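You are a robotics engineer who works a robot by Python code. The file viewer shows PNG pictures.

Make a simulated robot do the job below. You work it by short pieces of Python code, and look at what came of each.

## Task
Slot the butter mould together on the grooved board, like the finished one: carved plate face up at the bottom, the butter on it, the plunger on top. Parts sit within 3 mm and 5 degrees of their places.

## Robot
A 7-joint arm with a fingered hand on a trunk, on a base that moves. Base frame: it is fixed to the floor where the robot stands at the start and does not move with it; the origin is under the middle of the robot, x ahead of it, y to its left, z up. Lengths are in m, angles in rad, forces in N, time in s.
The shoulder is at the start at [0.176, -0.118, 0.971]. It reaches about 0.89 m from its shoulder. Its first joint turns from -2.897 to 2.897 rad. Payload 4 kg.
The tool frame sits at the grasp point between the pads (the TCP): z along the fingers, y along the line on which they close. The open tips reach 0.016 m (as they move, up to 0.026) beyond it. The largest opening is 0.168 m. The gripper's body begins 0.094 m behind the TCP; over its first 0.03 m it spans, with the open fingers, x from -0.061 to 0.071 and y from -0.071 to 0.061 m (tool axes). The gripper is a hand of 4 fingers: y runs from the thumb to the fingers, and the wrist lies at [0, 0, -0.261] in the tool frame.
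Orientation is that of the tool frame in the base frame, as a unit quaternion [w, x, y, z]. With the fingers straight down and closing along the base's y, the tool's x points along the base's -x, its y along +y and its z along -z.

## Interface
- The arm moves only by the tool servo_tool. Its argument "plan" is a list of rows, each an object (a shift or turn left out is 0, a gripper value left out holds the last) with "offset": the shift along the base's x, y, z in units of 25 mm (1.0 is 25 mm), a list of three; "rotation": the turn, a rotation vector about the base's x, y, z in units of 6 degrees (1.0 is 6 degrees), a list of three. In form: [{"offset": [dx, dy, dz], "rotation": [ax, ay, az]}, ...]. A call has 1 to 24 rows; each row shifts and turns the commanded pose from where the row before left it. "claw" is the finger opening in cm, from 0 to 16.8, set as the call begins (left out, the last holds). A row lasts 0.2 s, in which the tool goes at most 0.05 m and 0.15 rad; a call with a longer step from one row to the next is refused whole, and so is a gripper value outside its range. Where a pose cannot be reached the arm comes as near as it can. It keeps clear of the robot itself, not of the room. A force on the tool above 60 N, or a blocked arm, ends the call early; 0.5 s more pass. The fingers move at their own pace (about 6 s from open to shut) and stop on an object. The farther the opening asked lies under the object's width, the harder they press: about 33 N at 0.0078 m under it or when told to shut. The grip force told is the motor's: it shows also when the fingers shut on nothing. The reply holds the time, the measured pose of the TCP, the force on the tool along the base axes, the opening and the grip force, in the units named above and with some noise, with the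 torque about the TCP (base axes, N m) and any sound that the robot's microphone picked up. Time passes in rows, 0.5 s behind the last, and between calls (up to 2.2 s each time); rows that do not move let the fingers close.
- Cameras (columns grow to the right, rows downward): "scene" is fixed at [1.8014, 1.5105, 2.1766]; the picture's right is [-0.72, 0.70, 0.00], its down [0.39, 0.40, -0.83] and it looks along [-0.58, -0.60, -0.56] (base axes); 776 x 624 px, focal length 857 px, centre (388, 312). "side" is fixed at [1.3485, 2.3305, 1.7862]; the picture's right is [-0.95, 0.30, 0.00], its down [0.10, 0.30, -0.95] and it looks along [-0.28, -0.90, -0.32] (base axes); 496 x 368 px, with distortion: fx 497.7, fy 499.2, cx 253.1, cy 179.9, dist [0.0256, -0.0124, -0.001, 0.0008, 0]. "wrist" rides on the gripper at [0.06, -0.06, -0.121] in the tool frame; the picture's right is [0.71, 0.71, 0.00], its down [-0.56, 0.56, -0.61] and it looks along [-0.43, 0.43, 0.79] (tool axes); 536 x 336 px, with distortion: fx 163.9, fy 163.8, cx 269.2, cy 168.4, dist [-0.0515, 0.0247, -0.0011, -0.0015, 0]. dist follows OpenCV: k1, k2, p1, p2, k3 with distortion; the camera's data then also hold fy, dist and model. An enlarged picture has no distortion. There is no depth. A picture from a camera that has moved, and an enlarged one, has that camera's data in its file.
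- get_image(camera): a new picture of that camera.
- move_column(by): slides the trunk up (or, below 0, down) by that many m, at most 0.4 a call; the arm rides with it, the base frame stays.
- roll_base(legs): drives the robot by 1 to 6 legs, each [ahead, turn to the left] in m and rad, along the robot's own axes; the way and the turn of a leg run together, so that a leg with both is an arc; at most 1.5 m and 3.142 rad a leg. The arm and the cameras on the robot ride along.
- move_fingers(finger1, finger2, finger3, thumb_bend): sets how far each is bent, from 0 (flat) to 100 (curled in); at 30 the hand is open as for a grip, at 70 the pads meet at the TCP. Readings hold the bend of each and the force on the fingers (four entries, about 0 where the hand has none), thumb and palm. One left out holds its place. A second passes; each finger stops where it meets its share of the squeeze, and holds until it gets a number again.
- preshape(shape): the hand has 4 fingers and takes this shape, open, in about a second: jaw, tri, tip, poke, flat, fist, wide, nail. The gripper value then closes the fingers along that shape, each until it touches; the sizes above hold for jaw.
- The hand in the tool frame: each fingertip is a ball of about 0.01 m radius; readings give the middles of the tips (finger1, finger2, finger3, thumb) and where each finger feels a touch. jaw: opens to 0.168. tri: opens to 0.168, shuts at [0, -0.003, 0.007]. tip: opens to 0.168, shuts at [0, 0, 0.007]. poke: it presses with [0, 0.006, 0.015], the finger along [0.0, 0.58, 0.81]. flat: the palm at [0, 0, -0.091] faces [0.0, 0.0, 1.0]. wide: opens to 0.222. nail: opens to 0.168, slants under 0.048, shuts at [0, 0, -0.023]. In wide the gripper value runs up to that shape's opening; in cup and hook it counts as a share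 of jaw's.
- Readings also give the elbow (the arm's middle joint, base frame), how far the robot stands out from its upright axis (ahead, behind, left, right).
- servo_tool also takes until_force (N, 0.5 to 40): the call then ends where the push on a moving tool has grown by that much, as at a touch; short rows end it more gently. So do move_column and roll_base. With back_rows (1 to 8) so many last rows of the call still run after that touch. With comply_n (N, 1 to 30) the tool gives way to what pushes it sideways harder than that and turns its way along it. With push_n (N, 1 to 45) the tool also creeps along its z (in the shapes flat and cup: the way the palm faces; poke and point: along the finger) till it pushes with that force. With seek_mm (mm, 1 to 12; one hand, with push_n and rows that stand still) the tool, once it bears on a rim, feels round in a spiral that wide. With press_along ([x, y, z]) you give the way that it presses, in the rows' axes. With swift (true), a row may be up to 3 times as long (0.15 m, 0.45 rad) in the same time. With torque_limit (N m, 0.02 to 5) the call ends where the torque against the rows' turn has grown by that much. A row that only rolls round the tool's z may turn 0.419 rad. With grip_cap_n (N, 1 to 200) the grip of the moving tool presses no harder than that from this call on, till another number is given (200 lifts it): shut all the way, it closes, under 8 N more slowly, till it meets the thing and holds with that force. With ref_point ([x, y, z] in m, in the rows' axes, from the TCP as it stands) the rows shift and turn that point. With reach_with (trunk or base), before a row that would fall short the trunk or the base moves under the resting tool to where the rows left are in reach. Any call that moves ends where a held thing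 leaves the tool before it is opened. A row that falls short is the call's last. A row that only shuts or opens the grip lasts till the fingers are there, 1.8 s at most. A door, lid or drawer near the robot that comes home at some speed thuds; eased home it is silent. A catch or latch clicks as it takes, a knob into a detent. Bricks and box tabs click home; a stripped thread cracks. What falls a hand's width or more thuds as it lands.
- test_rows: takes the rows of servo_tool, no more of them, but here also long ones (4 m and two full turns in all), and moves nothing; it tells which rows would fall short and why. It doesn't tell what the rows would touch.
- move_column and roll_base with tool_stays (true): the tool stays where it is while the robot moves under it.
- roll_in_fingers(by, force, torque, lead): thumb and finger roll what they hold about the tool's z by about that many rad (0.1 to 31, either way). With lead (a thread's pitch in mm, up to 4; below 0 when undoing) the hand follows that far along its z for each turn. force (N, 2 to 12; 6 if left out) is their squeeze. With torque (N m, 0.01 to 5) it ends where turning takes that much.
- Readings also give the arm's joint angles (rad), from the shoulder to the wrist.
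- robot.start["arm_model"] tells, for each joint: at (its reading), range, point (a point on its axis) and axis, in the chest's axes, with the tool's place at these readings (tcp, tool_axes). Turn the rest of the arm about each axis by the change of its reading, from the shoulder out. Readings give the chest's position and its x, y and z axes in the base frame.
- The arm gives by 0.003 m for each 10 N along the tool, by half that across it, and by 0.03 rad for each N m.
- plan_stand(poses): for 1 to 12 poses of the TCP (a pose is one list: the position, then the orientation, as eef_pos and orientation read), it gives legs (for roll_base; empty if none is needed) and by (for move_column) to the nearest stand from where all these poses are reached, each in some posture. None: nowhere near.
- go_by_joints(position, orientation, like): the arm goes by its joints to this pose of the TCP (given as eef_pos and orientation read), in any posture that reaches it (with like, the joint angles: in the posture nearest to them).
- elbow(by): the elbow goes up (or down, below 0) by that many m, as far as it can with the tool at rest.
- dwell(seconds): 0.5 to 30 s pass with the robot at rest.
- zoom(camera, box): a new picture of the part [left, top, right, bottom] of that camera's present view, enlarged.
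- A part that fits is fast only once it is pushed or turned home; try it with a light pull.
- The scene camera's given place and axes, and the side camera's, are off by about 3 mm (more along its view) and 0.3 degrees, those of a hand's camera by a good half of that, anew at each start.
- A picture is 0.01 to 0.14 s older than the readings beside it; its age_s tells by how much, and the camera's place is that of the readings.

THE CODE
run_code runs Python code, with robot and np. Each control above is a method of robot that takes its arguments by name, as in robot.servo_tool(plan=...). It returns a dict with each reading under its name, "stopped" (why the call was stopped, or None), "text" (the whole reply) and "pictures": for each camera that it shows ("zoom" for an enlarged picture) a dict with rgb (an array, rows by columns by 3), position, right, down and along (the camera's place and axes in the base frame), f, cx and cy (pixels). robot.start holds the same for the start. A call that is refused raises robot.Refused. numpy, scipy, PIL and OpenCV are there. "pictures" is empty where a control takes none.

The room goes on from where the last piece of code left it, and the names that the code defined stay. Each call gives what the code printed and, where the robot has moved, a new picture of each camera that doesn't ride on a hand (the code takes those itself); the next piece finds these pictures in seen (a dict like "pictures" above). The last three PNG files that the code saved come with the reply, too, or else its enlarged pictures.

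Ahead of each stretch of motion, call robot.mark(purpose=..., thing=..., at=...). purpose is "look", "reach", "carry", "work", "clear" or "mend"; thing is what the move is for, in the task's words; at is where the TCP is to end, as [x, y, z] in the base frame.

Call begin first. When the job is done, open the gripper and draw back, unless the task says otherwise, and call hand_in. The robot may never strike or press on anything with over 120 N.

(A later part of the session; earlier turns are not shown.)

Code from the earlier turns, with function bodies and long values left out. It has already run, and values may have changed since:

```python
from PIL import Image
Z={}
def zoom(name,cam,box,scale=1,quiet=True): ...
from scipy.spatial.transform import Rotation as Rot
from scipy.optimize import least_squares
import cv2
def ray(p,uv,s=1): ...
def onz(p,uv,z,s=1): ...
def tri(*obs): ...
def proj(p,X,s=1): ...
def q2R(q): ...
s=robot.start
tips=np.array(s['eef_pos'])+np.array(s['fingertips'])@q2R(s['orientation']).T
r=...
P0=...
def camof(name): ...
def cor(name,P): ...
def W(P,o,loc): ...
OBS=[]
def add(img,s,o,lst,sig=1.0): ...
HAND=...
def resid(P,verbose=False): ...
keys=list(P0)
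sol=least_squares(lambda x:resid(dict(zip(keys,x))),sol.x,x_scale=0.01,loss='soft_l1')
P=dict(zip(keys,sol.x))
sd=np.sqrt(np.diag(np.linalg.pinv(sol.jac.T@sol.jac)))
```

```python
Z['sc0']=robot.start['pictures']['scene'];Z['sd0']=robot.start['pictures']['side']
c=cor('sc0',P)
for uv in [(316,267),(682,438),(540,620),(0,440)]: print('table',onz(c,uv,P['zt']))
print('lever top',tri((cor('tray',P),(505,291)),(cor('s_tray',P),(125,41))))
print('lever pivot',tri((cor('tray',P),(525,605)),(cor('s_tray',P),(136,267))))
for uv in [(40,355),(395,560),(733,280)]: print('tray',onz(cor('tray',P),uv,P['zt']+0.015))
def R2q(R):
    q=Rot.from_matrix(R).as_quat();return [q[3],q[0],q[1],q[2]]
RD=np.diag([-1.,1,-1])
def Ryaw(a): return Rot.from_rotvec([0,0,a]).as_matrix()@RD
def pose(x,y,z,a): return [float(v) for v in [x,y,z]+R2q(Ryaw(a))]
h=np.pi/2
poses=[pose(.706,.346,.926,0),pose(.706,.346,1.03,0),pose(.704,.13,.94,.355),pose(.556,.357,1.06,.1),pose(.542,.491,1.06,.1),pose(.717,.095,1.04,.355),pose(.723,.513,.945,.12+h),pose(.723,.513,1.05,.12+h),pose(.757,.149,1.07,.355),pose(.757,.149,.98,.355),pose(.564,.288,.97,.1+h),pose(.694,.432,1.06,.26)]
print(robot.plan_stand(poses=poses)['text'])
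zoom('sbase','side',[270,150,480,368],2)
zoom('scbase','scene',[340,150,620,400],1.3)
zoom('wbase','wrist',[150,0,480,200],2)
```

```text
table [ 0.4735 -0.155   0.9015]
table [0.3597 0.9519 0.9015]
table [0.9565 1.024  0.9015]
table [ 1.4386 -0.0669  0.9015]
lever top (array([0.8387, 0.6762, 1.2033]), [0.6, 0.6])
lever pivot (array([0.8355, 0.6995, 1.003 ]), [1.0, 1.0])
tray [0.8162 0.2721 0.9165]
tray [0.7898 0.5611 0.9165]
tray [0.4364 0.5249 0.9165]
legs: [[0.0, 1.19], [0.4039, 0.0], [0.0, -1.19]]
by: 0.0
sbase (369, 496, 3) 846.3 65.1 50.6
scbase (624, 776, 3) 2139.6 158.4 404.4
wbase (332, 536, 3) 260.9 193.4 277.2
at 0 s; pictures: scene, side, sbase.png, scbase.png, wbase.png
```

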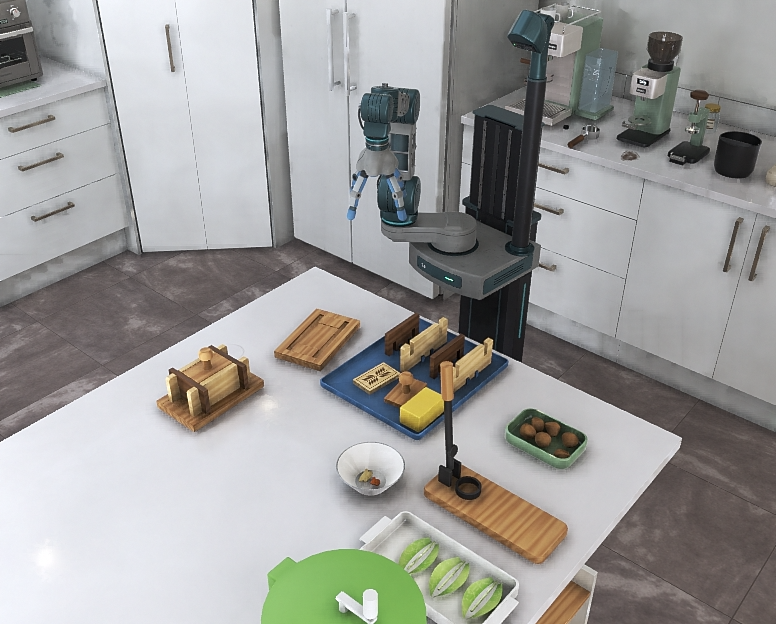

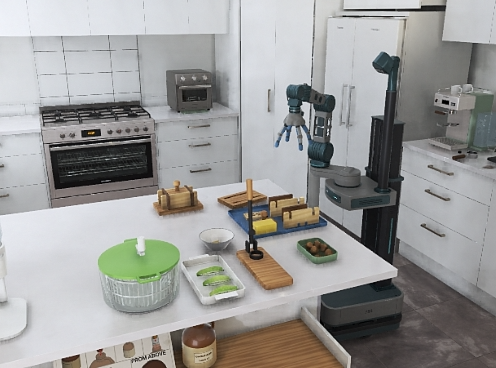

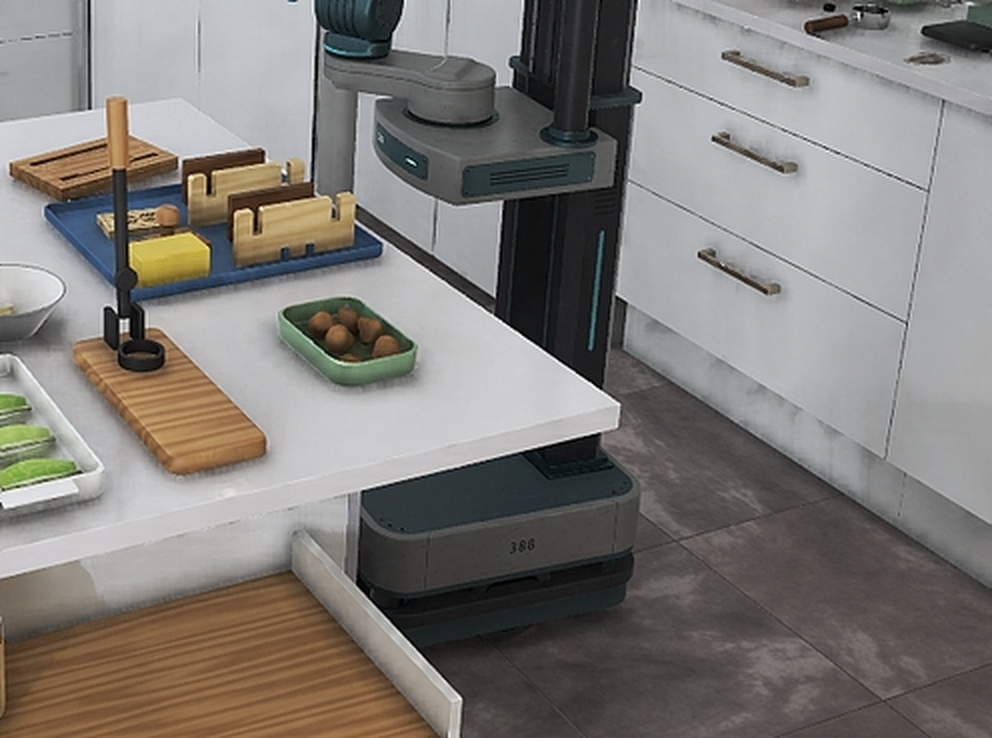

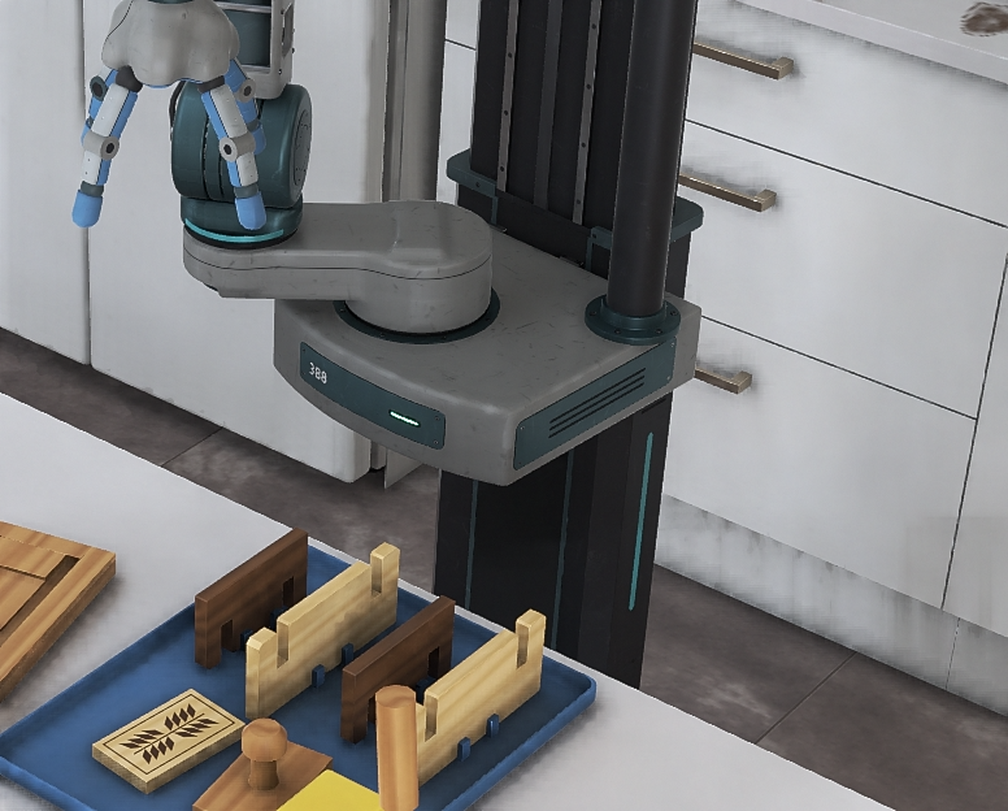

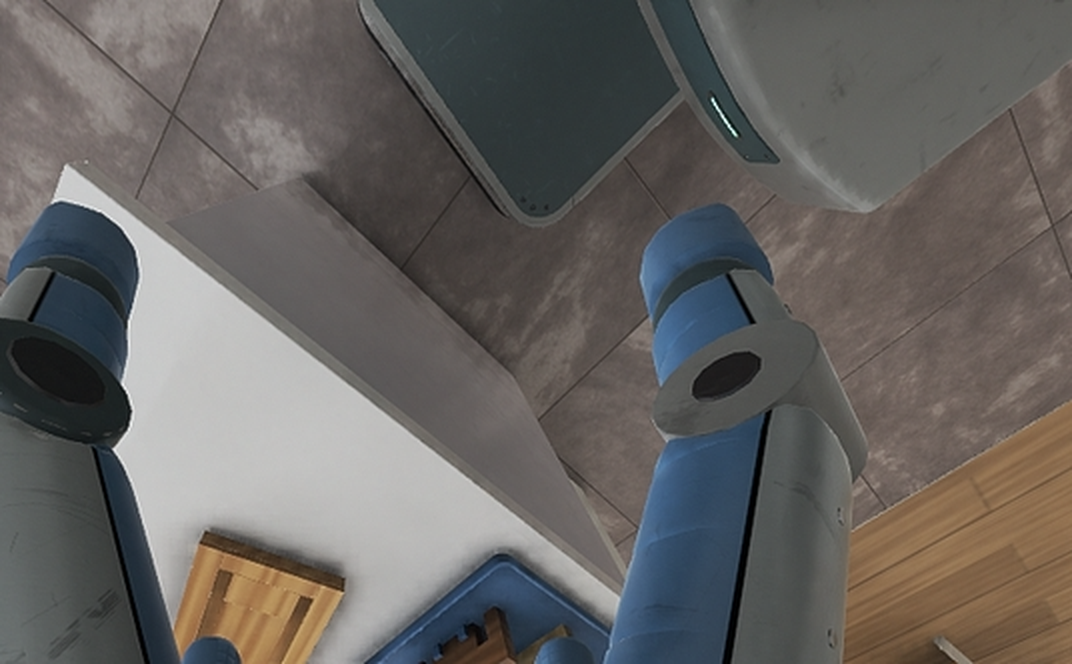

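```python
c=cor('wbase',P)
for uv in [(305,180),(400,265),(513,375)]: print('cab floor',onz(c,uv,0,2))
for uv in [(358,10),(505,215),(530,226),(560,220),(680,100)]: print('base',onz(c,uv,0.28,2))
for uv in [(68,163),(620,595)]: print('table',onz(c,uv,P['zt'],2))
c=cor('sbase',P)
print([onz(c,uv,0,2) for uv in [(622,350),(990,590)]])
print(tri((cor('sc0',P),(596,572)),(c,(462,697),2)))
```

```text
cab floor [ 0.4849 -0.1187  0.    ]
cab floor [0.4557 0.1208 0.    ]
cab floor [0.4262 0.485  0.    ]
base [ 0.2602 -0.1687  0.28  ]
base [0.2615 0.1529 0.28  ]
base [0.2421 0.1933 0.28  ]
base [0.2034 0.2205 0.28  ]
base [0.0004 0.2183 0.28  ]
table [ 0.4662 -0.1622  0.9015]
table [0.4149 0.3528 0.9015]
[array([-0.7919, -0.6665,  0.    ]), array([-0.8941,  0.3386,  0.    ])]
(array([0.4798, 0.8794, 0.496 ]), [0.9, 0.9])
at 0 s; pictures: none, as the robot has not moved
```

```python
robot.mark(purpose='reach',thing='carved plate',at=[0.506,0.355,1.145])
r=robot.roll_base(legs=[[0,1.3],[0.27,0],[0.06,-1.2]])
print(r['text'])
last=r
p=robot.get_image(camera='wrist')['pictures']['wrist'];Z['w1']=p
Image.fromarray(p['rgb']).resize((1072,672),Image.LANCZOS).save('w1.png')
R=q2R(r['orientation']);print(R.T@(p['position']-r['eef_pos']),R.T@p['along'],R.T@p['right'])
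```

```text
time_s: 8.1
eef_pos: [0.5192, 0.3441, 1.1457]
orientation: [0.0, -0.031, 1.0, 0.0]
force: [0.0, 0.9, 0.1]
torque: [-0.01, -0.01, 0.03]
grip_width: 0.1677
grasp_force: 0.0
shape: jaw
bend: [30.0, 30.0, 30.0, 30.0]
finger forces: [0.1, 0.0, 0.0, 0.0, 0.1, 0.0]
fingertips: [[0.0939, -0.0001, 0.0064], [0.0004, 0.0925, 0.0073], [-0.0928, 0.0, 0.0062], [0.0008, -0.0925, 0.0073]]
joint angles: [0.792, -1.354, -0.194, 1.567, 0.0, 1.77, -1.007]
elbow: [0.2975, 0.1847, 1.3135]
trunk travel left (down, up): [-0.535, 0.055]
robot x, y, heading: [0.1267, 0.2976, 0.064]
stands out: [0.5, 0.259, 0.267, 0.267]
chest position: [0.126, 0.3006, 1.0509]
chest axes: [[0.998, 0.0637, 0.0001], [-0.0637, 0.998, -0.0002], [-0.0001, 0.0002, 1.0]]
[ 0.0603 -0.0603 -0.1217] [-0.4337  0.4354  0.7889] [ 0.7078  0.7065 -0.0008]
at 8 s; pictures: scene, side, w1.png
```

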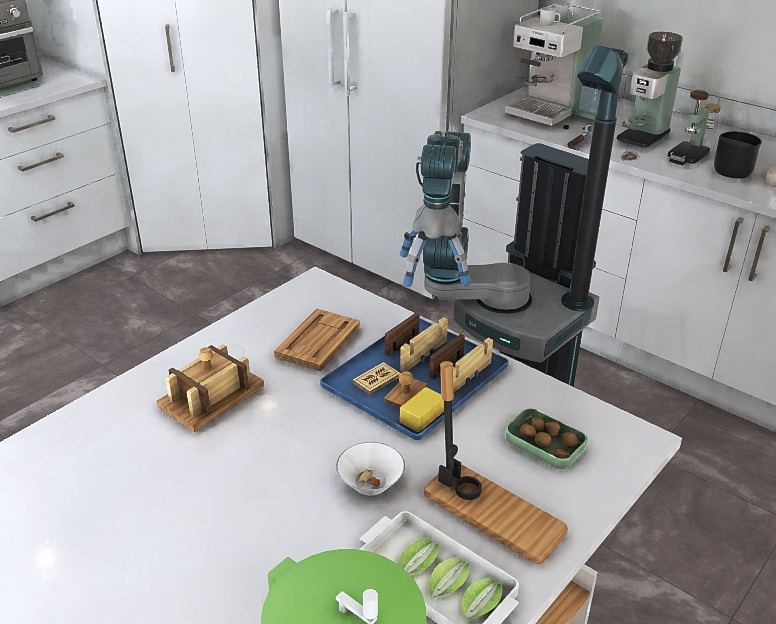

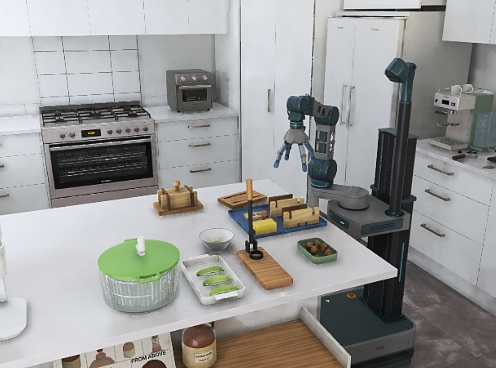

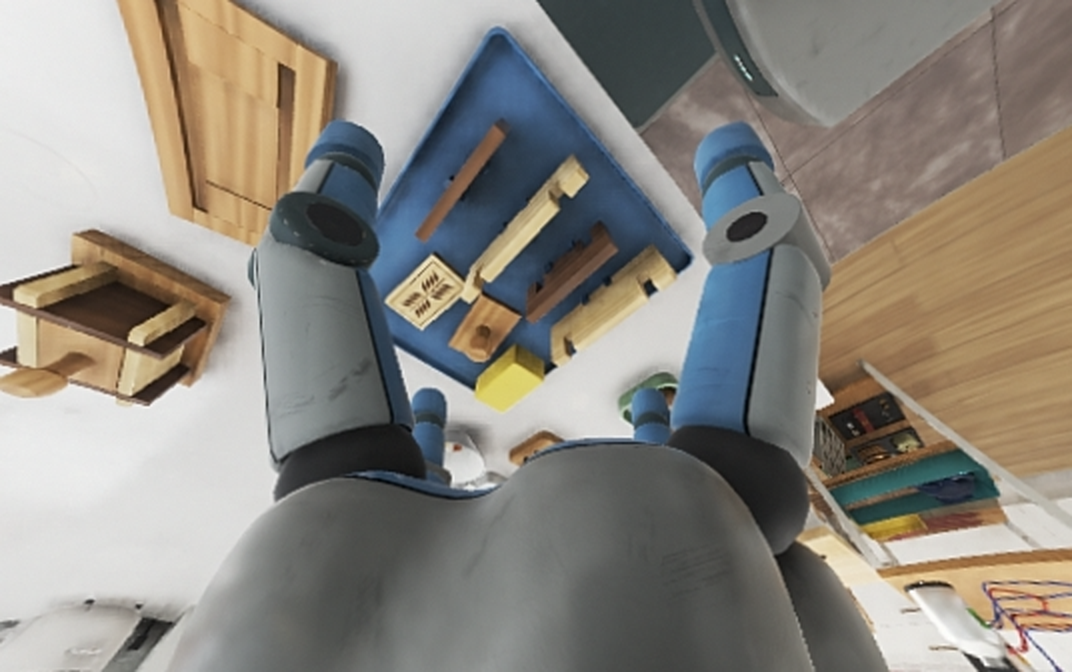

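```python
META={}
def zoom(name,cam,box,scale=1,save=False):
    p=robot.zoom(camera=cam,box=[int(round(v)) for v in box])['pictures']['zoom']
    Z[name]=p;META[name]={k:v for k,v in last.items() if k!='pictures'}
    if save:
        im=Image.fromarray(p['rgb'])
        im.resize((int(im.width*scale),int(im.height*scale)),Image.LANCZOS).save(name+'.png')
    return p
for n in Z: META[n]={k:v for k,v in robot.start.items() if k!='pictures'}
def prism(prof,T,skip=()):
    E=[];n=len(prof)
    for i in range(n):
        a,b=prof[i],prof[(i+1)%n]
        for s in (-T,T):E.append(((a[0],s,a[1]),(b[0],s,b[1])))
        E.append(((a[0],-T,a[1]),(a[0],T,a[1])))
    return E
def boxE(L,Wd,H): return prism([(-L,0),(L,0),(L,H),(-L,H)],Wd)
def model(t,P):
    g=lambda s:[P[k] for k in s.split()]
    if t=='L':
        L,T,H,s0,s1,sz=g('LL LT LH Ls0 Ls1 Lsz');c=.004;d=.002
        half=[(L,0),(L,H-c),(L-c,H),(s1+d,H),(s1,H-d),(s1,sz),(s0,sz),(s0,H-d),(s0-d,H)]
        E=prism(half+[(-x,z) for x,z in half[::-1]],T)
        B=[((-L,-T,0),(L,T,sz)),((-s0,-T,0),(s0,T,H)),((s1,-T,0),(L,T,H-c)),((-L,-T,0),(-s1,T,H-c)),((s1,-T,0),(L-c,T,H)),((-L+c,-T,0),(-s1,T,H))]
    elif t=='D':
        L,T,H,s0,s1,sz=g('DL DT DH Ds0 Ds1 Dsz');c=.004;d=.002
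        half=[(L,H),(L,c),(L-c,0),(s1+d,0),(s1,d),(s1,sz),(s0,sz),(s0,d),(s0-d,0)]
        E=prism(half+[(-x,z) for x,z in half[::-1]],T)
        B=[((-L,-T,sz),(L,T,H)),((-s0,-T,0),(s0,T,H)),((s1,-T,0),(L,T,H)),((-L,-T,0),(-s1,T,H))]
    elif t in 'PKB':
        L,Wd,H=g(f'{t}L {t}W {t}H');E=boxE(L,Wd,H);B=[((-L,-Wd,0),(L,Wd,H))]
        if t=='K':B+=[((-.012,-.012,H),(.012,.012,.06)),((-.017,-.017,.038),(.017,.017,.06))]
    elif t=='b':
        L,Wd,H,go,gi,gl,rl,gd,rd=g('bL bW bH go gi gl rl gd rd');E=boxE(L,Wd,H)
        B=[((-L,-Wd,0),(L,Wd,H-gd)),((-L,go,0),(L,Wd,H)),((-L,-Wd,0),(L,-go,H)),((gl,-Wd,0),(L,Wd,H)),((-L,-Wd,0),(-gl,Wd,H)),((rl,-gi,0),(L,gi,H)),((-L,-gi,0),(-rl,gi,H)),((-L,-gi,0),(L,gi,H-rd))]
        for s in (-1,1):
            E.append(((-gl,s*go,H),(gl,s*go,H)));E.append(((-rl,s*gi,H-rd),(rl,s*gi,H-rd)));E.append(((s*rl,-gi,H),(s*rl,gi,H)))
            for u in (-1,1):
                E.append(((u*rl,s*gi,H),(u*gl,s*gi,H)));E.append(((u*gl,s*gi,H),(u*gl,s*go,H)))
    return np.array(E,float),np.array(B,float)
def ipose(o,P):
    z=P.get(o+'z',P['zt'] if o[0]=='b' else P['zf'])
    R=Rot.from_euler('ZYX',[P[o+'a'],P.get(o+'p',0),P.get(o+'r',0)]).as_matrix()
    return np.array([P[o+'x'],P[o+'y'],z]),R
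def handcaps(m):
    R=q2R(m['orientation']);t=np.array(m['eef_pos']);C=[]
    for tip,u in zip(m['fingertips'],[(1,0),(0,1),(-1,0),(0,-1)]):
        u=np.array([*u,0.]);tip=np.array(tip);b=np.array([.045,-.101]);q=np.array([tip@u,tip[2]])
        d=np.linalg.norm(q-b);l1,l2=.06,.0575;a=min((l1*l1-l2*l2+d*d)/(2*d),l1);hh=np.sqrt(max(l1*l1-a*a,0));e=(q-b)/d
        mid=b+a*e+hh*np.array([e[1],-e[0]])
        f=lambda v:t+R@(u*v[0]+np.array([0,0,v[1]]))
        C+=[(f(b),f(mid),.015),(f(mid),t+R@tip,.0135),(f(mid),f(mid+1e-4),.019)]
    return C,(t+R@np.array([0,0,-.14]),t+R@np.array([0,0,-.3]),.07)
def visible(cam,X,objs,P,m=None,wrist=False):
    o=cam['position'];D=o-X;vis=np.ones(len(X),bool)
    for ob in objs:
        t,R=ipose(ob,P);B=model(ob[0],P)[1]
        x=(X-t)@R;d=D@R;d[np.abs(d)<1e-9]=1e-9
        for lo,hi in B:
            t1=(lo+1e-4-x)/d;t2=(hi-1e-4-x)/d
            tn=np.minimum(t1,t2).max(1);tf=np.maximum(t1,t2).min(1)
            vis&=~((tf>np.maximum(tn,0))&(tn<1))
    if m is not None:
        C,body=handcaps(m)
        if not wrist:C=C+[body]
        Dn=D/np.linalg.norm(D,axis=1)[:,None]
        for a,b,rad in C:
            for s in np.linspace(0,1,10):
                c=a+(b-a)*s;v=c-X;tt=np.clip((v*Dn).sum(1),0,np.linalg.norm(D,axis=1))
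                vis&=np.linalg.norm(v-Dn*tt[:,None],axis=1)>rad
        if wrist: vis&=((-D)@cam['down'])/((-D)@cam['along'])<0.30
    return vis
from scipy.ndimage import map_coordinates,gaussian_filter
def cor(name,P):
    p=Z[name];c=camof(name)
    if 'M' not in p:
        U,_,V=np.linalg.svd(np.c_[p['right'],p['down'],p['along']]);p['M']=U@V
    M=p['M']
    d=np.array([P[c+str(k)] for k in range(6)])
    pos=p['position']+M@d[:3];M=M@Rot.from_rotvec(d[3:]).as_matrix()
    g='n'+name.split('_')[0]
    if g+'_0' in P:
        e=np.array([P[g+'_'+str(k)] for k in range(6)]);pos=pos+e[:3];M=Rot.from_rotvec(e[3:]).as_matrix()@M
    return dict(position=pos,right=M[:,0],down=M[:,1],along=M[:,2],f=p['f'],cx=p['cx'],cy=p['cy'],rgb=p['rgb'])
def samples(img,ob,objs,P,step=7):
    cam=cor(img,P);t,R=ipose(ob,P);E=model(ob[0],P)[0]@R.T+t
    I=[];S=[]
    for i,(a,b) in enumerate(E):
        if min((a-cam['position'])@cam['along'],(b-cam['position'])@cam['along'])<0.02: continue
        l=np.linalg.norm(np.diff(proj(cam,[a,b]),axis=0))
        if l<12 or np.linalg.norm(a-b)<.006:continue
        n=int(min(max(2,(l-8)//step),200));I+=[i]*n;S+=list(np.linspace(4/l,1-4/l,n))
    I=np.array(I,int);S=np.array(S)
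    X=E[I,0]+(E[I,1]-E[I,0])*S[:,None];uv=proj(cam,X)
    tg=proj(cam,X+(E[I,1]-E[I,0])*1e-3)-uv;tg/=np.linalg.norm(tg,axis=1)[:,None]
    H,Wd=cam['rgb'].shape[:2]
    ok=visible(cam,X,objs,P,META.get(img),camof(img)=='wrist')&(uv[:,0]>8)&(uv[:,0]<Wd-8)&(uv[:,1]>8)&(uv[:,1]<H-8)
    return I[ok],S[ok],uv[ok],tg[ok]
def match(img,ob,objs,P,rng=4,thr=5):
    I,S,uv,tg=samples(img,ob,objs,P)
    if len(I)==0:return None
    p=Z[img]
    if 'sm' not in p:p['sm']=gaussian_filter(p['rgb'].astype(float),(.7,.7,0))
    n=np.c_[-tg[:,1],tg[:,0]];ds=np.arange(-rng-1,rng+1.01,.25)
    Q=uv[:,None,None,:]+n[:,None,None,:]*ds[None,:,None,None]+tg[:,None,None,:]*np.arange(-2,3)[None,None,:,None]-.5
    pr=np.stack([map_coordinates(p['sm'][...,k],[Q[...,1],Q[...,0]],order=1,mode='nearest').mean(2) for k in range(3)],-1)
    g=np.linalg.norm(pr[:,8:]-pr[:,:-8],axis=2)/2;d=ds[4:-4]
    k=(g*np.exp(-.5*(d/(rng*1.0))**2)).argmax(1);ar=np.arange(len(k))
    for _ in range(6):
        kk=np.clip(k,1,len(d)-2);k=kk+np.stack([g[ar,kk-1],g[ar,kk],g[ar,kk+1]]).argmax(0)-1
    ok=(k>0)&(k<len(d)-1)&(g[ar,k]>thr)
    return dict(img=img,ob=ob,I=I[ok],S=S[ok],uv=(uv+n*d[k][:,None])[ok],n=n[ok],w=np.clip(g[ar,k]/20,.3,1)[ok])
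def eres(Ms,P):
    C={};O={};out=[]
    for m in Ms:
        if m['img'] not in C:C[m['img']]=cor(m['img'],P)
        if m['ob'] not in O:
            t,R=ipose(m['ob'],P);O[m['ob']]=model(m['ob'][0],P)[0]@R.T+t
        E=O[m['ob']];X=E[m['I'],0]+(E[m['I'],1]-E[m['I'],0])*m['S'][:,None]
        out.append(((proj(C[m['img']],X)-m['uv'])*m['n']).sum(1)*m['w'])
    return out
def fit(P,views,free,pri={},rngs=(6,3,2),extra=None,verbose=True):
    P=dict(P)
    for rng in rngs:
        Ms=[match(img,ob,occ,P,rng) for img,obs,occ in views for ob in obs];Ms=[m for m in Ms if m and len(m['I'])]
        def f(x):
            Q=dict(P);Q.update(zip(free,x))
            return np.concatenate(eres(Ms,Q)+[np.repeat([(Q[k]-mu)/s for k,(mu,s) in pri.items()],36)/3]+([extra(Q)] if extra else []))
        sol=least_squares(f,[P[k] for k in free],x_scale=.003,loss='cauchy' if rng<=3 else 'soft_l1',f_scale=.8,max_nfev=15)
        P.update(zip(free,map(float,sol.x)))
    sd=np.sqrt(np.diag(np.linalg.pinv(sol.jac.T@sol.jac)))*2
    if verbose:
        print('; '.join(f'{k}={P[k]*1000:.1f}±{e*1000:.1f}' for k,e in zip(free,sd)))
        print(' | '.join(f"{m['img']}:{m['ob']} n{len(e)} {np.median(np.abs(e)):.2f}" for m,e in zip(Ms,eres(Ms,P))))
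    return P
def overlay(img,obs,occ,P,s=2,fn=None):
    im=cv2.resize(Z[img]['rgb'],None,fx=s,fy=s,interpolation=cv2.INTER_CUBIC)
    for ob in obs:
        for u in samples(img,ob,occ,P,5)[2]: cv2.circle(im,(int((u[0]*s-.5)*16),int((u[1]*s-.5)*16)),16,(255,0,0),-1,cv2.LINE_AA,4)
    Image.fromarray(im).save(fn or 'ov_'+img+'.png')
zoom('w1_a','wrist',[185,118,325,206]);zoom('w1_b','wrist',[185,52,335,146]);zoom('w1_c','wrist',[235,105,360,185]);zoom('w1_d','wrist',[20,0,220,125])
ALL=['b','L1','L2','D1','D2','P','K','B']
for n in ['w1_a','w1_b','w1_d']:overlay(n,ALL,ALL,P)
```

```text
at 8 s; pictures: ov_w1_a.png, ov_w1_b.png, ov_w1_d.png
```

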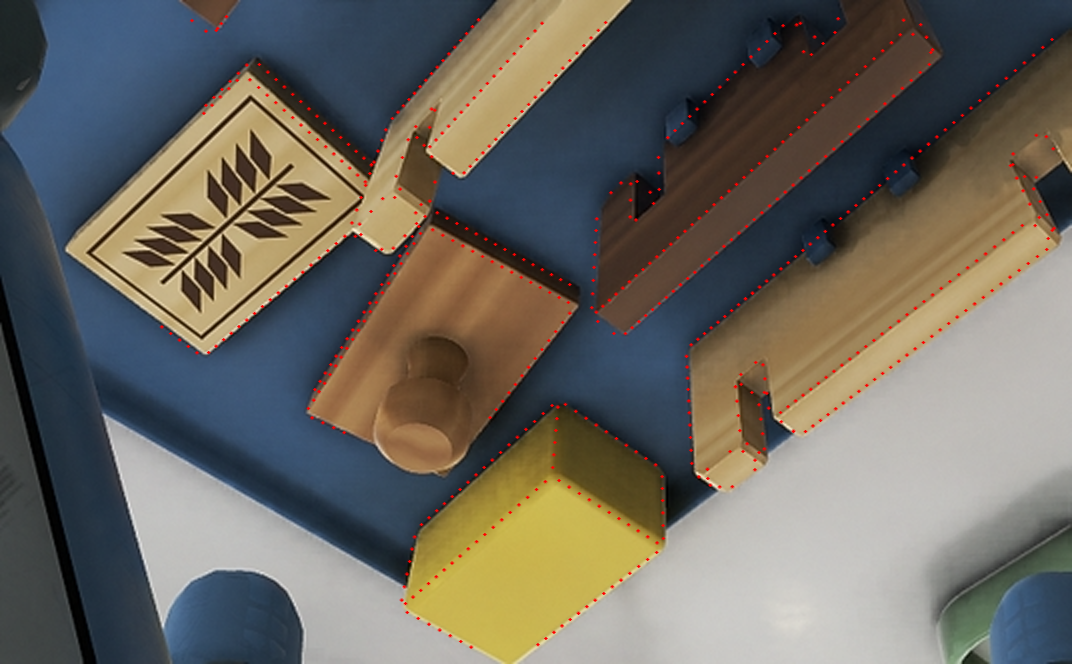

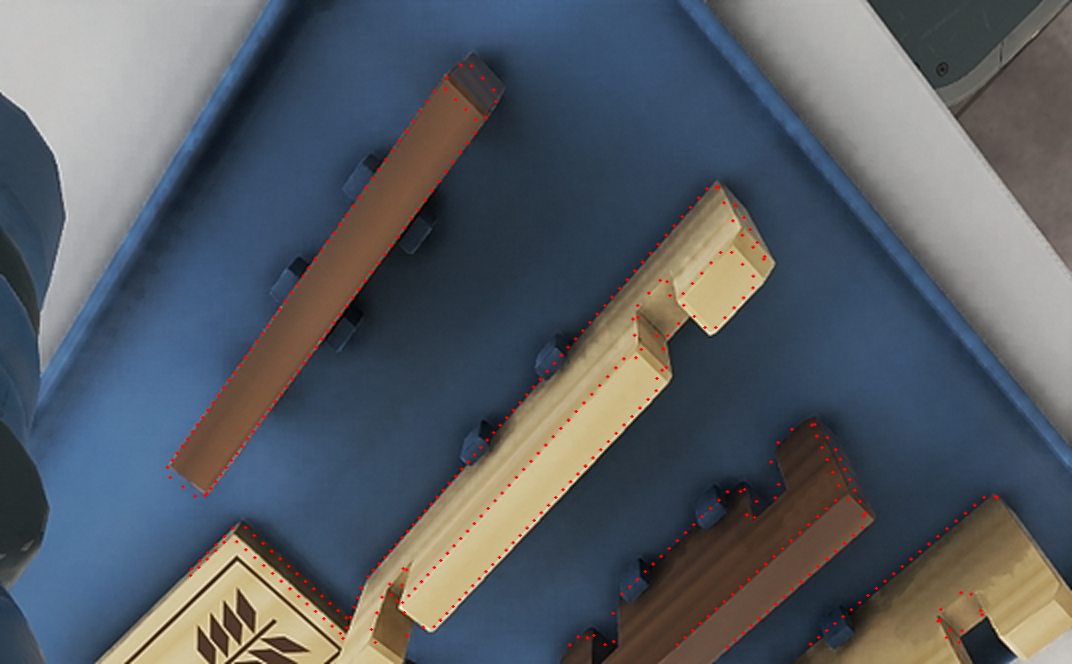

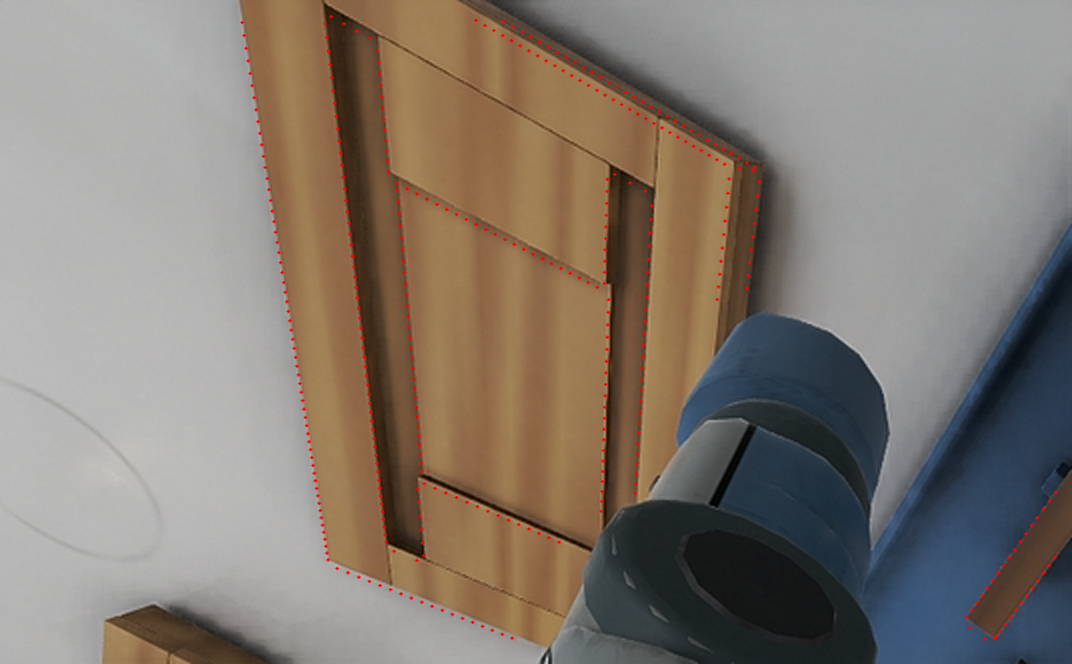

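```python
import time
TR=['L1','L2','D1','D2','P','K','B']
V0=[('board',['b'],ALL),('w0_board',['b'],ALL),('w1_d',['b'],ALL),('s_board',['b'],ALL),('s_tray',['L1','L2','D1','D2'],ALL),('walls1',['D1','L1','D2'],ALL),('walls2',['D2','L2'],ALL),('plate',['P','K'],ALL),('butter',['B'],ALL),('w0_tray',['D1'],ALL),('w1_a',TR,ALL),('w1_b',['D1','L1','D2'],ALL),('w1_c',['L2'],ALL)]
CAMK=[c+str(k) for c in ('scene','side','wrist') for k in range(6)]
PRI={}
for c,sp,sr in (('scene',.003,.005),('side',.003,.005),('wrist',.0018,.003)):
    for k in range(6):PRI[c+str(k)]=(0,sp if k<3 else sr)
DIM='bL bW bH go gi gl rl LL LT LH Ls0 Ls1 Lsz DL DT DH Ds0 Ds1 Dsz PL PW PH KL KW KH BL BW BH'.split()
POS=[o+k for o in ALL for k in 'xya']+['zt','zf']
P['gd']=.006;P['rd']=.003
t0=time.time()
P1=fit(P,V0,CAMK+DIM+POS,PRI,rngs=(5,3,2))
print(time.time()-t0)
overlay('w1_a',ALL,ALL,P1);overlay('w1_d',ALL,ALL,P1);overlay('walls1',ALL,ALL,P1,1.5)
```

```text
scene0=2.5±2.6; scene1=0.8±2.1; scene2=2.6±2.2; scene3=-2.7±0.9; scene4=-2.1±1.0; scene5=-6.5±1.0; side0=1.5±2.9; side1=0.0±2.7; side2=-1.0±2.7; side3=-0.7±1.2; side4=3.7±1.5; side5=-1.9±1.9; wrist0=-2.6±2.3; wrist1=0.2±1.6; wrist2=-0.7±1.6; wrist3=-0.1±1.4; wrist4=2.3±1.0; wrist5=-5.4±1.0; bL=104.9±0.2; bW=64.8±0.1; bH=19.4±0.2; go=43.6±0.1; gi=30.5±0.1; gl=85.7±0.3; rl=50.3±0.2; LL=84.9±0.2; LT=5.9±0.1; LH=71.6±0.2; Ls0=49.9±0.2; Ls1=63.1±0.2; Lsz=38.9±0.3; DL=60.6±0.2; DT=6.0±0.0; DH=65.6±0.2; Ds0=30.5±0.3; Ds1=43.6±0.3; Dsz=33.7±0.3; PL=49.4±0.1; PW=29.4±0.1; PH=11.2±0.2; KL=49.4±0.2; KW=29.4±0.2; KH=11.2±0.2; BL=46.9±0.2; BW=26.9±0.1; BH=42.9±0.3; bx=705.9±2.2; by=127.8±2.0; ba=357.9±1.3; L1x=557.9±2.1; L1y=355.2±1.9; L1a=103.2±1.7; L2x=544.1±2.1; L2y=489.4±1.8; L2a=103.0±1.6; D1x=565.5±2.2; D1y=285.7±1.9; D1a=102.6±2.3; D2x=551.0±2.1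; D2y=424.9±1.9; D2a=103.0±1.9; Px=707.5±2.1; Py=344.2±1.9; Pa=-8.3±2.8; Kx=695.6±2.1; Ky=430.0±1.9; Ka=260.3±5.4; Bx=724.1±2.1; By=510.6±1.9; Ba=123.6±3.0; zt=902.5±1.8; zf=904.2±1.7
board:b n507 0.04 | w0_board:b n143 0.22 | w1_d:b n261 0.21 | s_board:b n109 0.02 | s_tray:L1 n62 0.21 | s_tray:L2 n74 0.14 | s_tray:D1 n36 0.09 | s_tray:D2 n35 0.02 | walls1:D1 n194 0.14 | walls1:L1 n267 0.23 | walls1:D2 n175 0.05 | walls2:D2 n195 0.14 | walls2:L2 n233 0.23 | plate:P n189 0.02 | plate:K n98 0.20 | butter:B n147 0.03 | w0_tray:D1 n84 0.22 | w1_a:L1 n62 0.22 | w1_a:L2 n116 0.21 | w1_a:D2 n92 0.18 | w1_a:P n33 0.26 | w1_a:K n58 0.25 | w1_a:B n66 0.74 | w1_b:D1 n70 0.26 | w1_b:L1 n122 0.24 | w1_b:D2 n57 0.21 | w1_c:L2 n141 0.21
3.9015562534332275
at 8 s; pictures: ov_w1_a.png, ov_w1_d.png, ov_walls1.png
```

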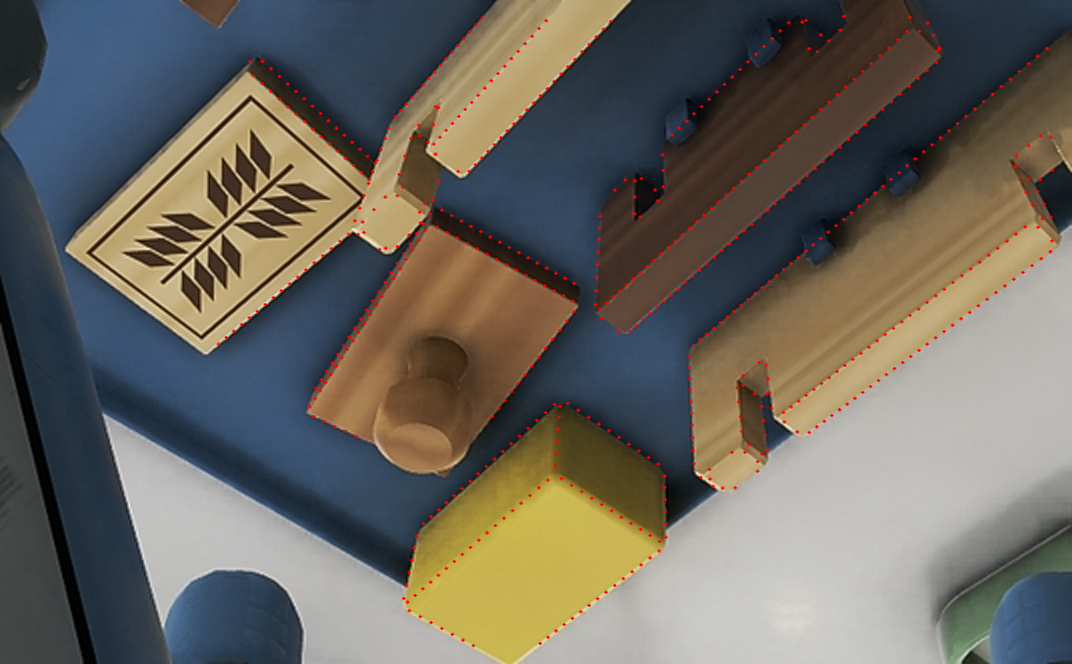

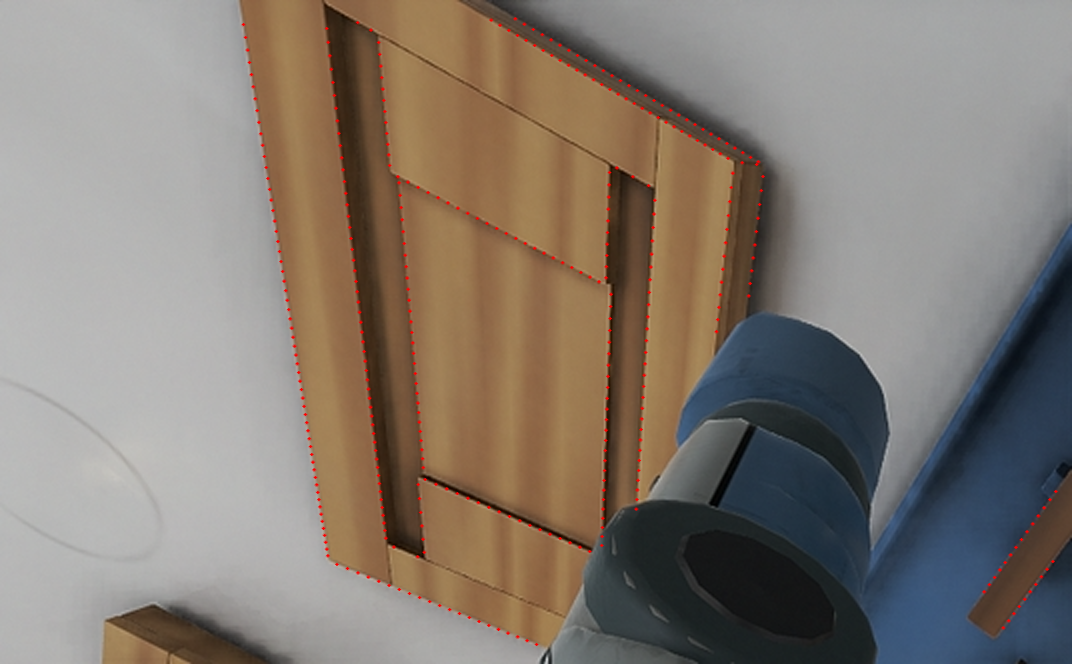

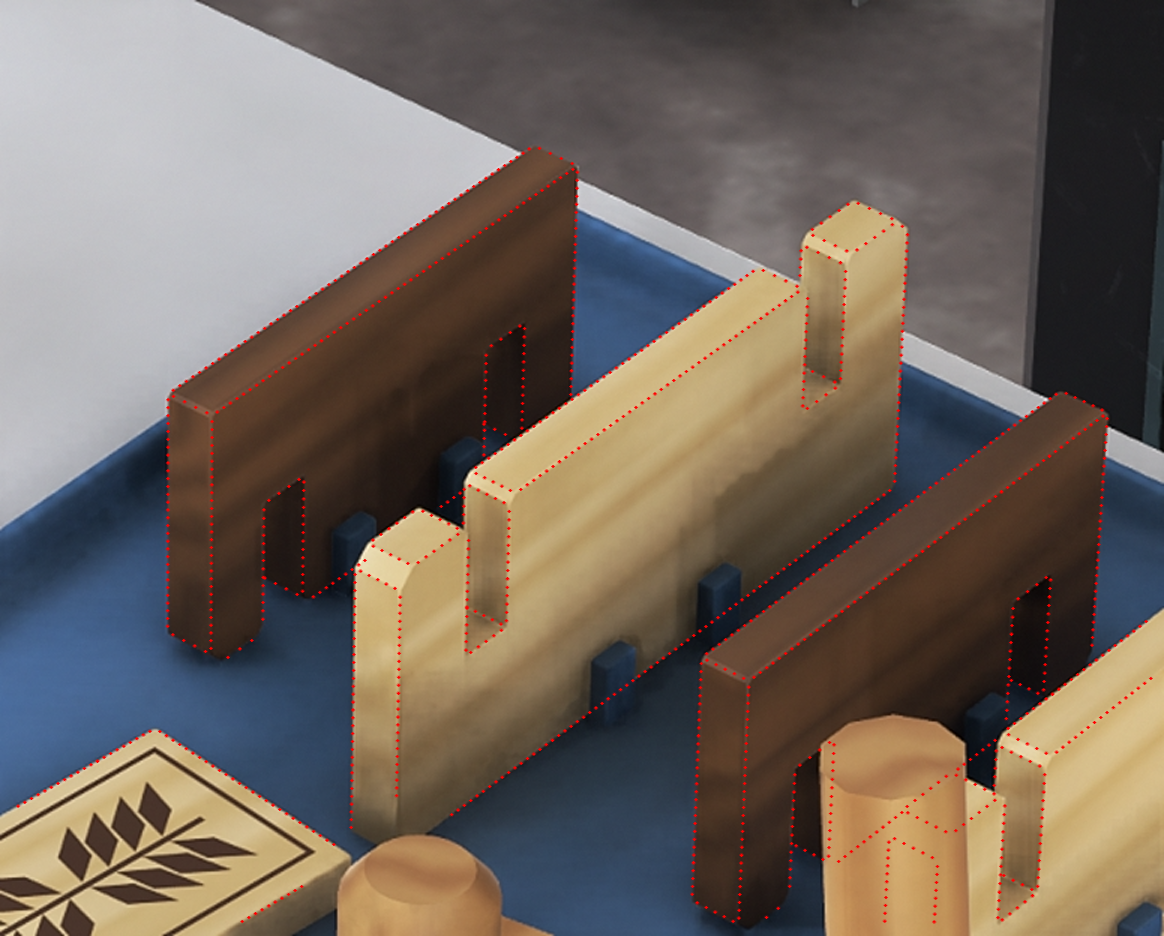

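```python
P=P1
def tipsW(m): return np.array(m['eef_pos'])+np.array(m['fingertips'])@q2R(m['orientation']).T
def drawtips(n,P,s=1,T=None):
    c=cor(n,P);im=cv2.resize(c['rgb'],None,fx=s,fy=s,interpolation=cv2.INTER_CUBIC)
    for X in (tipsW(META[n]) if T is None else T):
        d=X-c['position'];d/=np.linalg.norm(d);a=np.cross(d,[0,0,1]);a/=np.linalg.norm(a);b=np.cross(d,a)
        if d@c['along']<.1:continue
        th=np.linspace(0,2*np.pi,40)[:,None]
        for u in proj(c,np.r_[X+.01*(a*np.cos(th)+b*np.sin(th)),[X]],s):
            if np.abs(u).max()<5000:cv2.circle(im,(int((u[0]-.5)*16),int((u[1]-.5)*16)),16,(255,0,0),-1,cv2.LINE_AA,4)
    return im
for i,(u,v) in enumerate([(172,80),(367,80),(214,208),(325,208)]):zoom(f'w1_t{i}','wrist',[u-45,v-28,u+45,v+28])
ims=[drawtips(f'w1_t{i}',P) for i in range(4)]
Image.fromarray(np.vstack([np.hstack(ims[:2]),np.hstack(ims[2:])])).save('t.png')
zoom('h1','scene',[380,200,500,300]);Image.fromarray(drawtips('h1',P,1.5)).save('h1.png')
zoom('h1s','side',[260,120,335,176]);Image.fromarray(drawtips('h1s',P,2)).save('h1s.png')
print(last['eef_pos'],last['orientation'],repr(Z['w1']['position'].tolist()),Z['w1']['along'].tolist())
```

```text
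[0.5192, 0.3441, 1.1457] [0.0, -0.031, 1.0, 0.0] [0.4627, 0.2802, 1.2674] [0.4059, 0.4614, -0.7889]
at 8 s; pictures: t.png, h1.png, h1s.png
```

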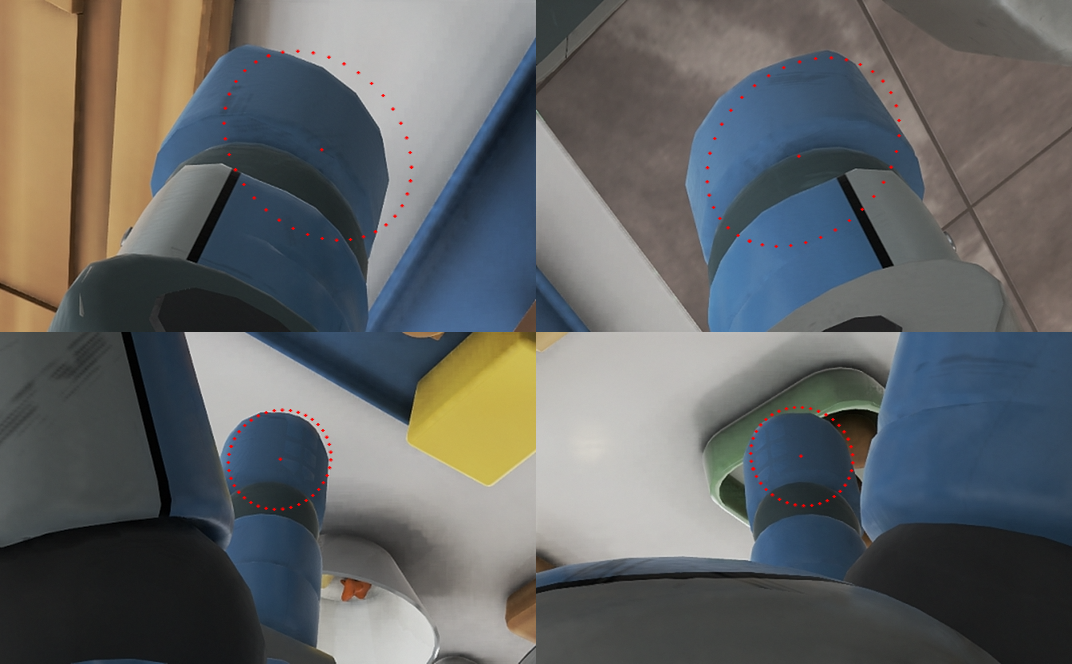

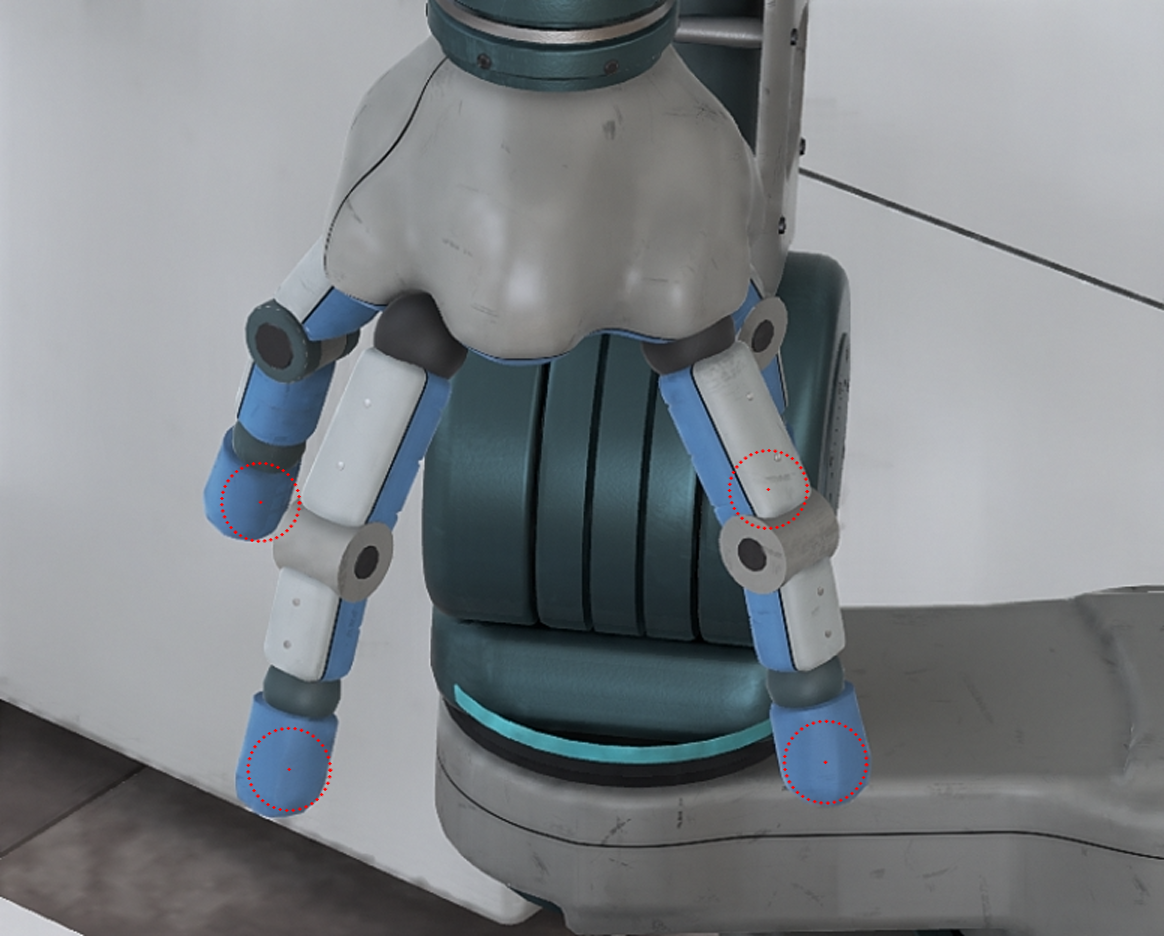

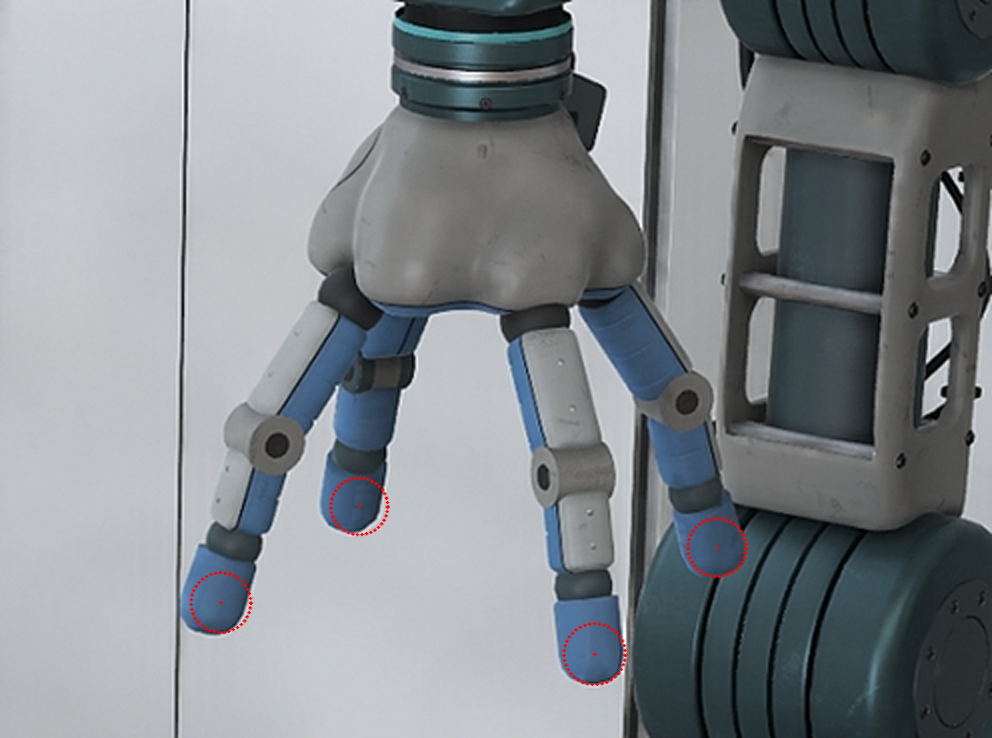

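```python
def nrm(n,uv): p=Z[n];return np.array([(uv[0]-p['cx'])/p['f'],(uv[1]-p['cy'])/p['f']])
def mirror_match(nl,nr,uv,hw=22):
    pl,pr=Z[nl],Z[nr]
    g=np.mgrid[-hw:hw+1,-hw:hw+1].astype(float)
    U=uv[0]+g[1];Vv=uv[1]+g[0]
    def feat(p):
        a=gaussian_filter(p['rgb'].astype(float),(1,1,0));return (a[...,2]-a[...,0])/(a.sum(2)+10)
    fl,fr=np.clip(feat(pl),0.05,.2),np.clip(feat(pr),0.05,.2)
    A=map_coordinates(fl,[Vv-.5,U-.5],order=1,mode='nearest')
    x=(U-pl['cx'])/pl['f'];y=(Vv-pl['cy'])/pl['f']
    def f(d): return (map_coordinates(fr,[pr['cy']+y*pr['f']+d[1]-.5,pr['cx']-x*pr['f']+d[0]-.5],order=1,mode='nearest')-A).ravel()
    best=min(((np.sum(f((a,b))**2),a,b) for a in range(-30,31,2) for b in range(-16,17,2)))
    s=least_squares(f,np.array(best[1:],float)+.1,diff_step=1e-2)
    l=nrm(nl,uv);return l,np.array([-l[0],l[1]])+s.x/pr['f'],s.x,s.cost
PAIRS=[]
for nl,nr,uv,dep in [('w1_t0','w1_t1',(240,50),.088),('w1_t0','w1_t1',(378,130),.095),('w1_t0','w1_t1',(158,195),.075),('w1_t2','w1_t3',(310,95),.198),('w1_t2','w1_t3',(300,170),.175),('w1_t2','w1_t3',(250,95),.198)]:
    l,rr,d,cst=mirror_match(nl,nr,uv);print(l,rr,d,cst);PAIRS.append((l,rr,dep))
def symres(Q):
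    d=np.array([Q['wrist'+str(k)] for k in range(6)]);R=Rot.from_rotvec(d[3:]).as_matrix();o=[]
    for l,rr,dep in PAIRS:
        X=d[:3]+R@(np.r_[l,1]*dep);X[0]*=-1;Y=R.T@(X-d[:3]);o+=list((Y[:2]/Y[2]-rr)*950)
    return np.array(o)
s=least_squares(lambda x:symres({**P,'wrist0':x[0],'wrist4':x[1],'wrist5':x[2]}),[0,0,0],x_scale=.001);print(s.x,s.fun)
```

```text
[-0.6335 -0.6728] [ 0.6432 -0.6689] [9.0131 3.6036] 0.07959596131440644
[-0.486  -0.5873] [ 0.4908 -0.5776] [4.5091 9.0287] 0.9216477381907175
[-0.7211 -0.5178] [ 0.7332 -0.5165] [11.2493  1.2865] 0.13845068092820062
[-0.2982  0.1714] [0.3004 0.1716] [2.0549 0.1348] 0.19081374179776908
[-0.3088  0.2508] [0.3173 0.2512] [7.9952 0.3164] 0.6323420010886819
[-0.3617  0.1714] [0.3637 0.1722] [1.8845 0.7409] 0.4556195106612348
[-0.0005  0.0011 -0.0013] [ 0.1219 -1.2665  4.0793 -7.4484 -0.9377  1.1985 -0.0137  0.4713 -5.5924  0.2589  0.0708 -0.0118]
at 8 s; pictures: none, as the robot has not moved
```

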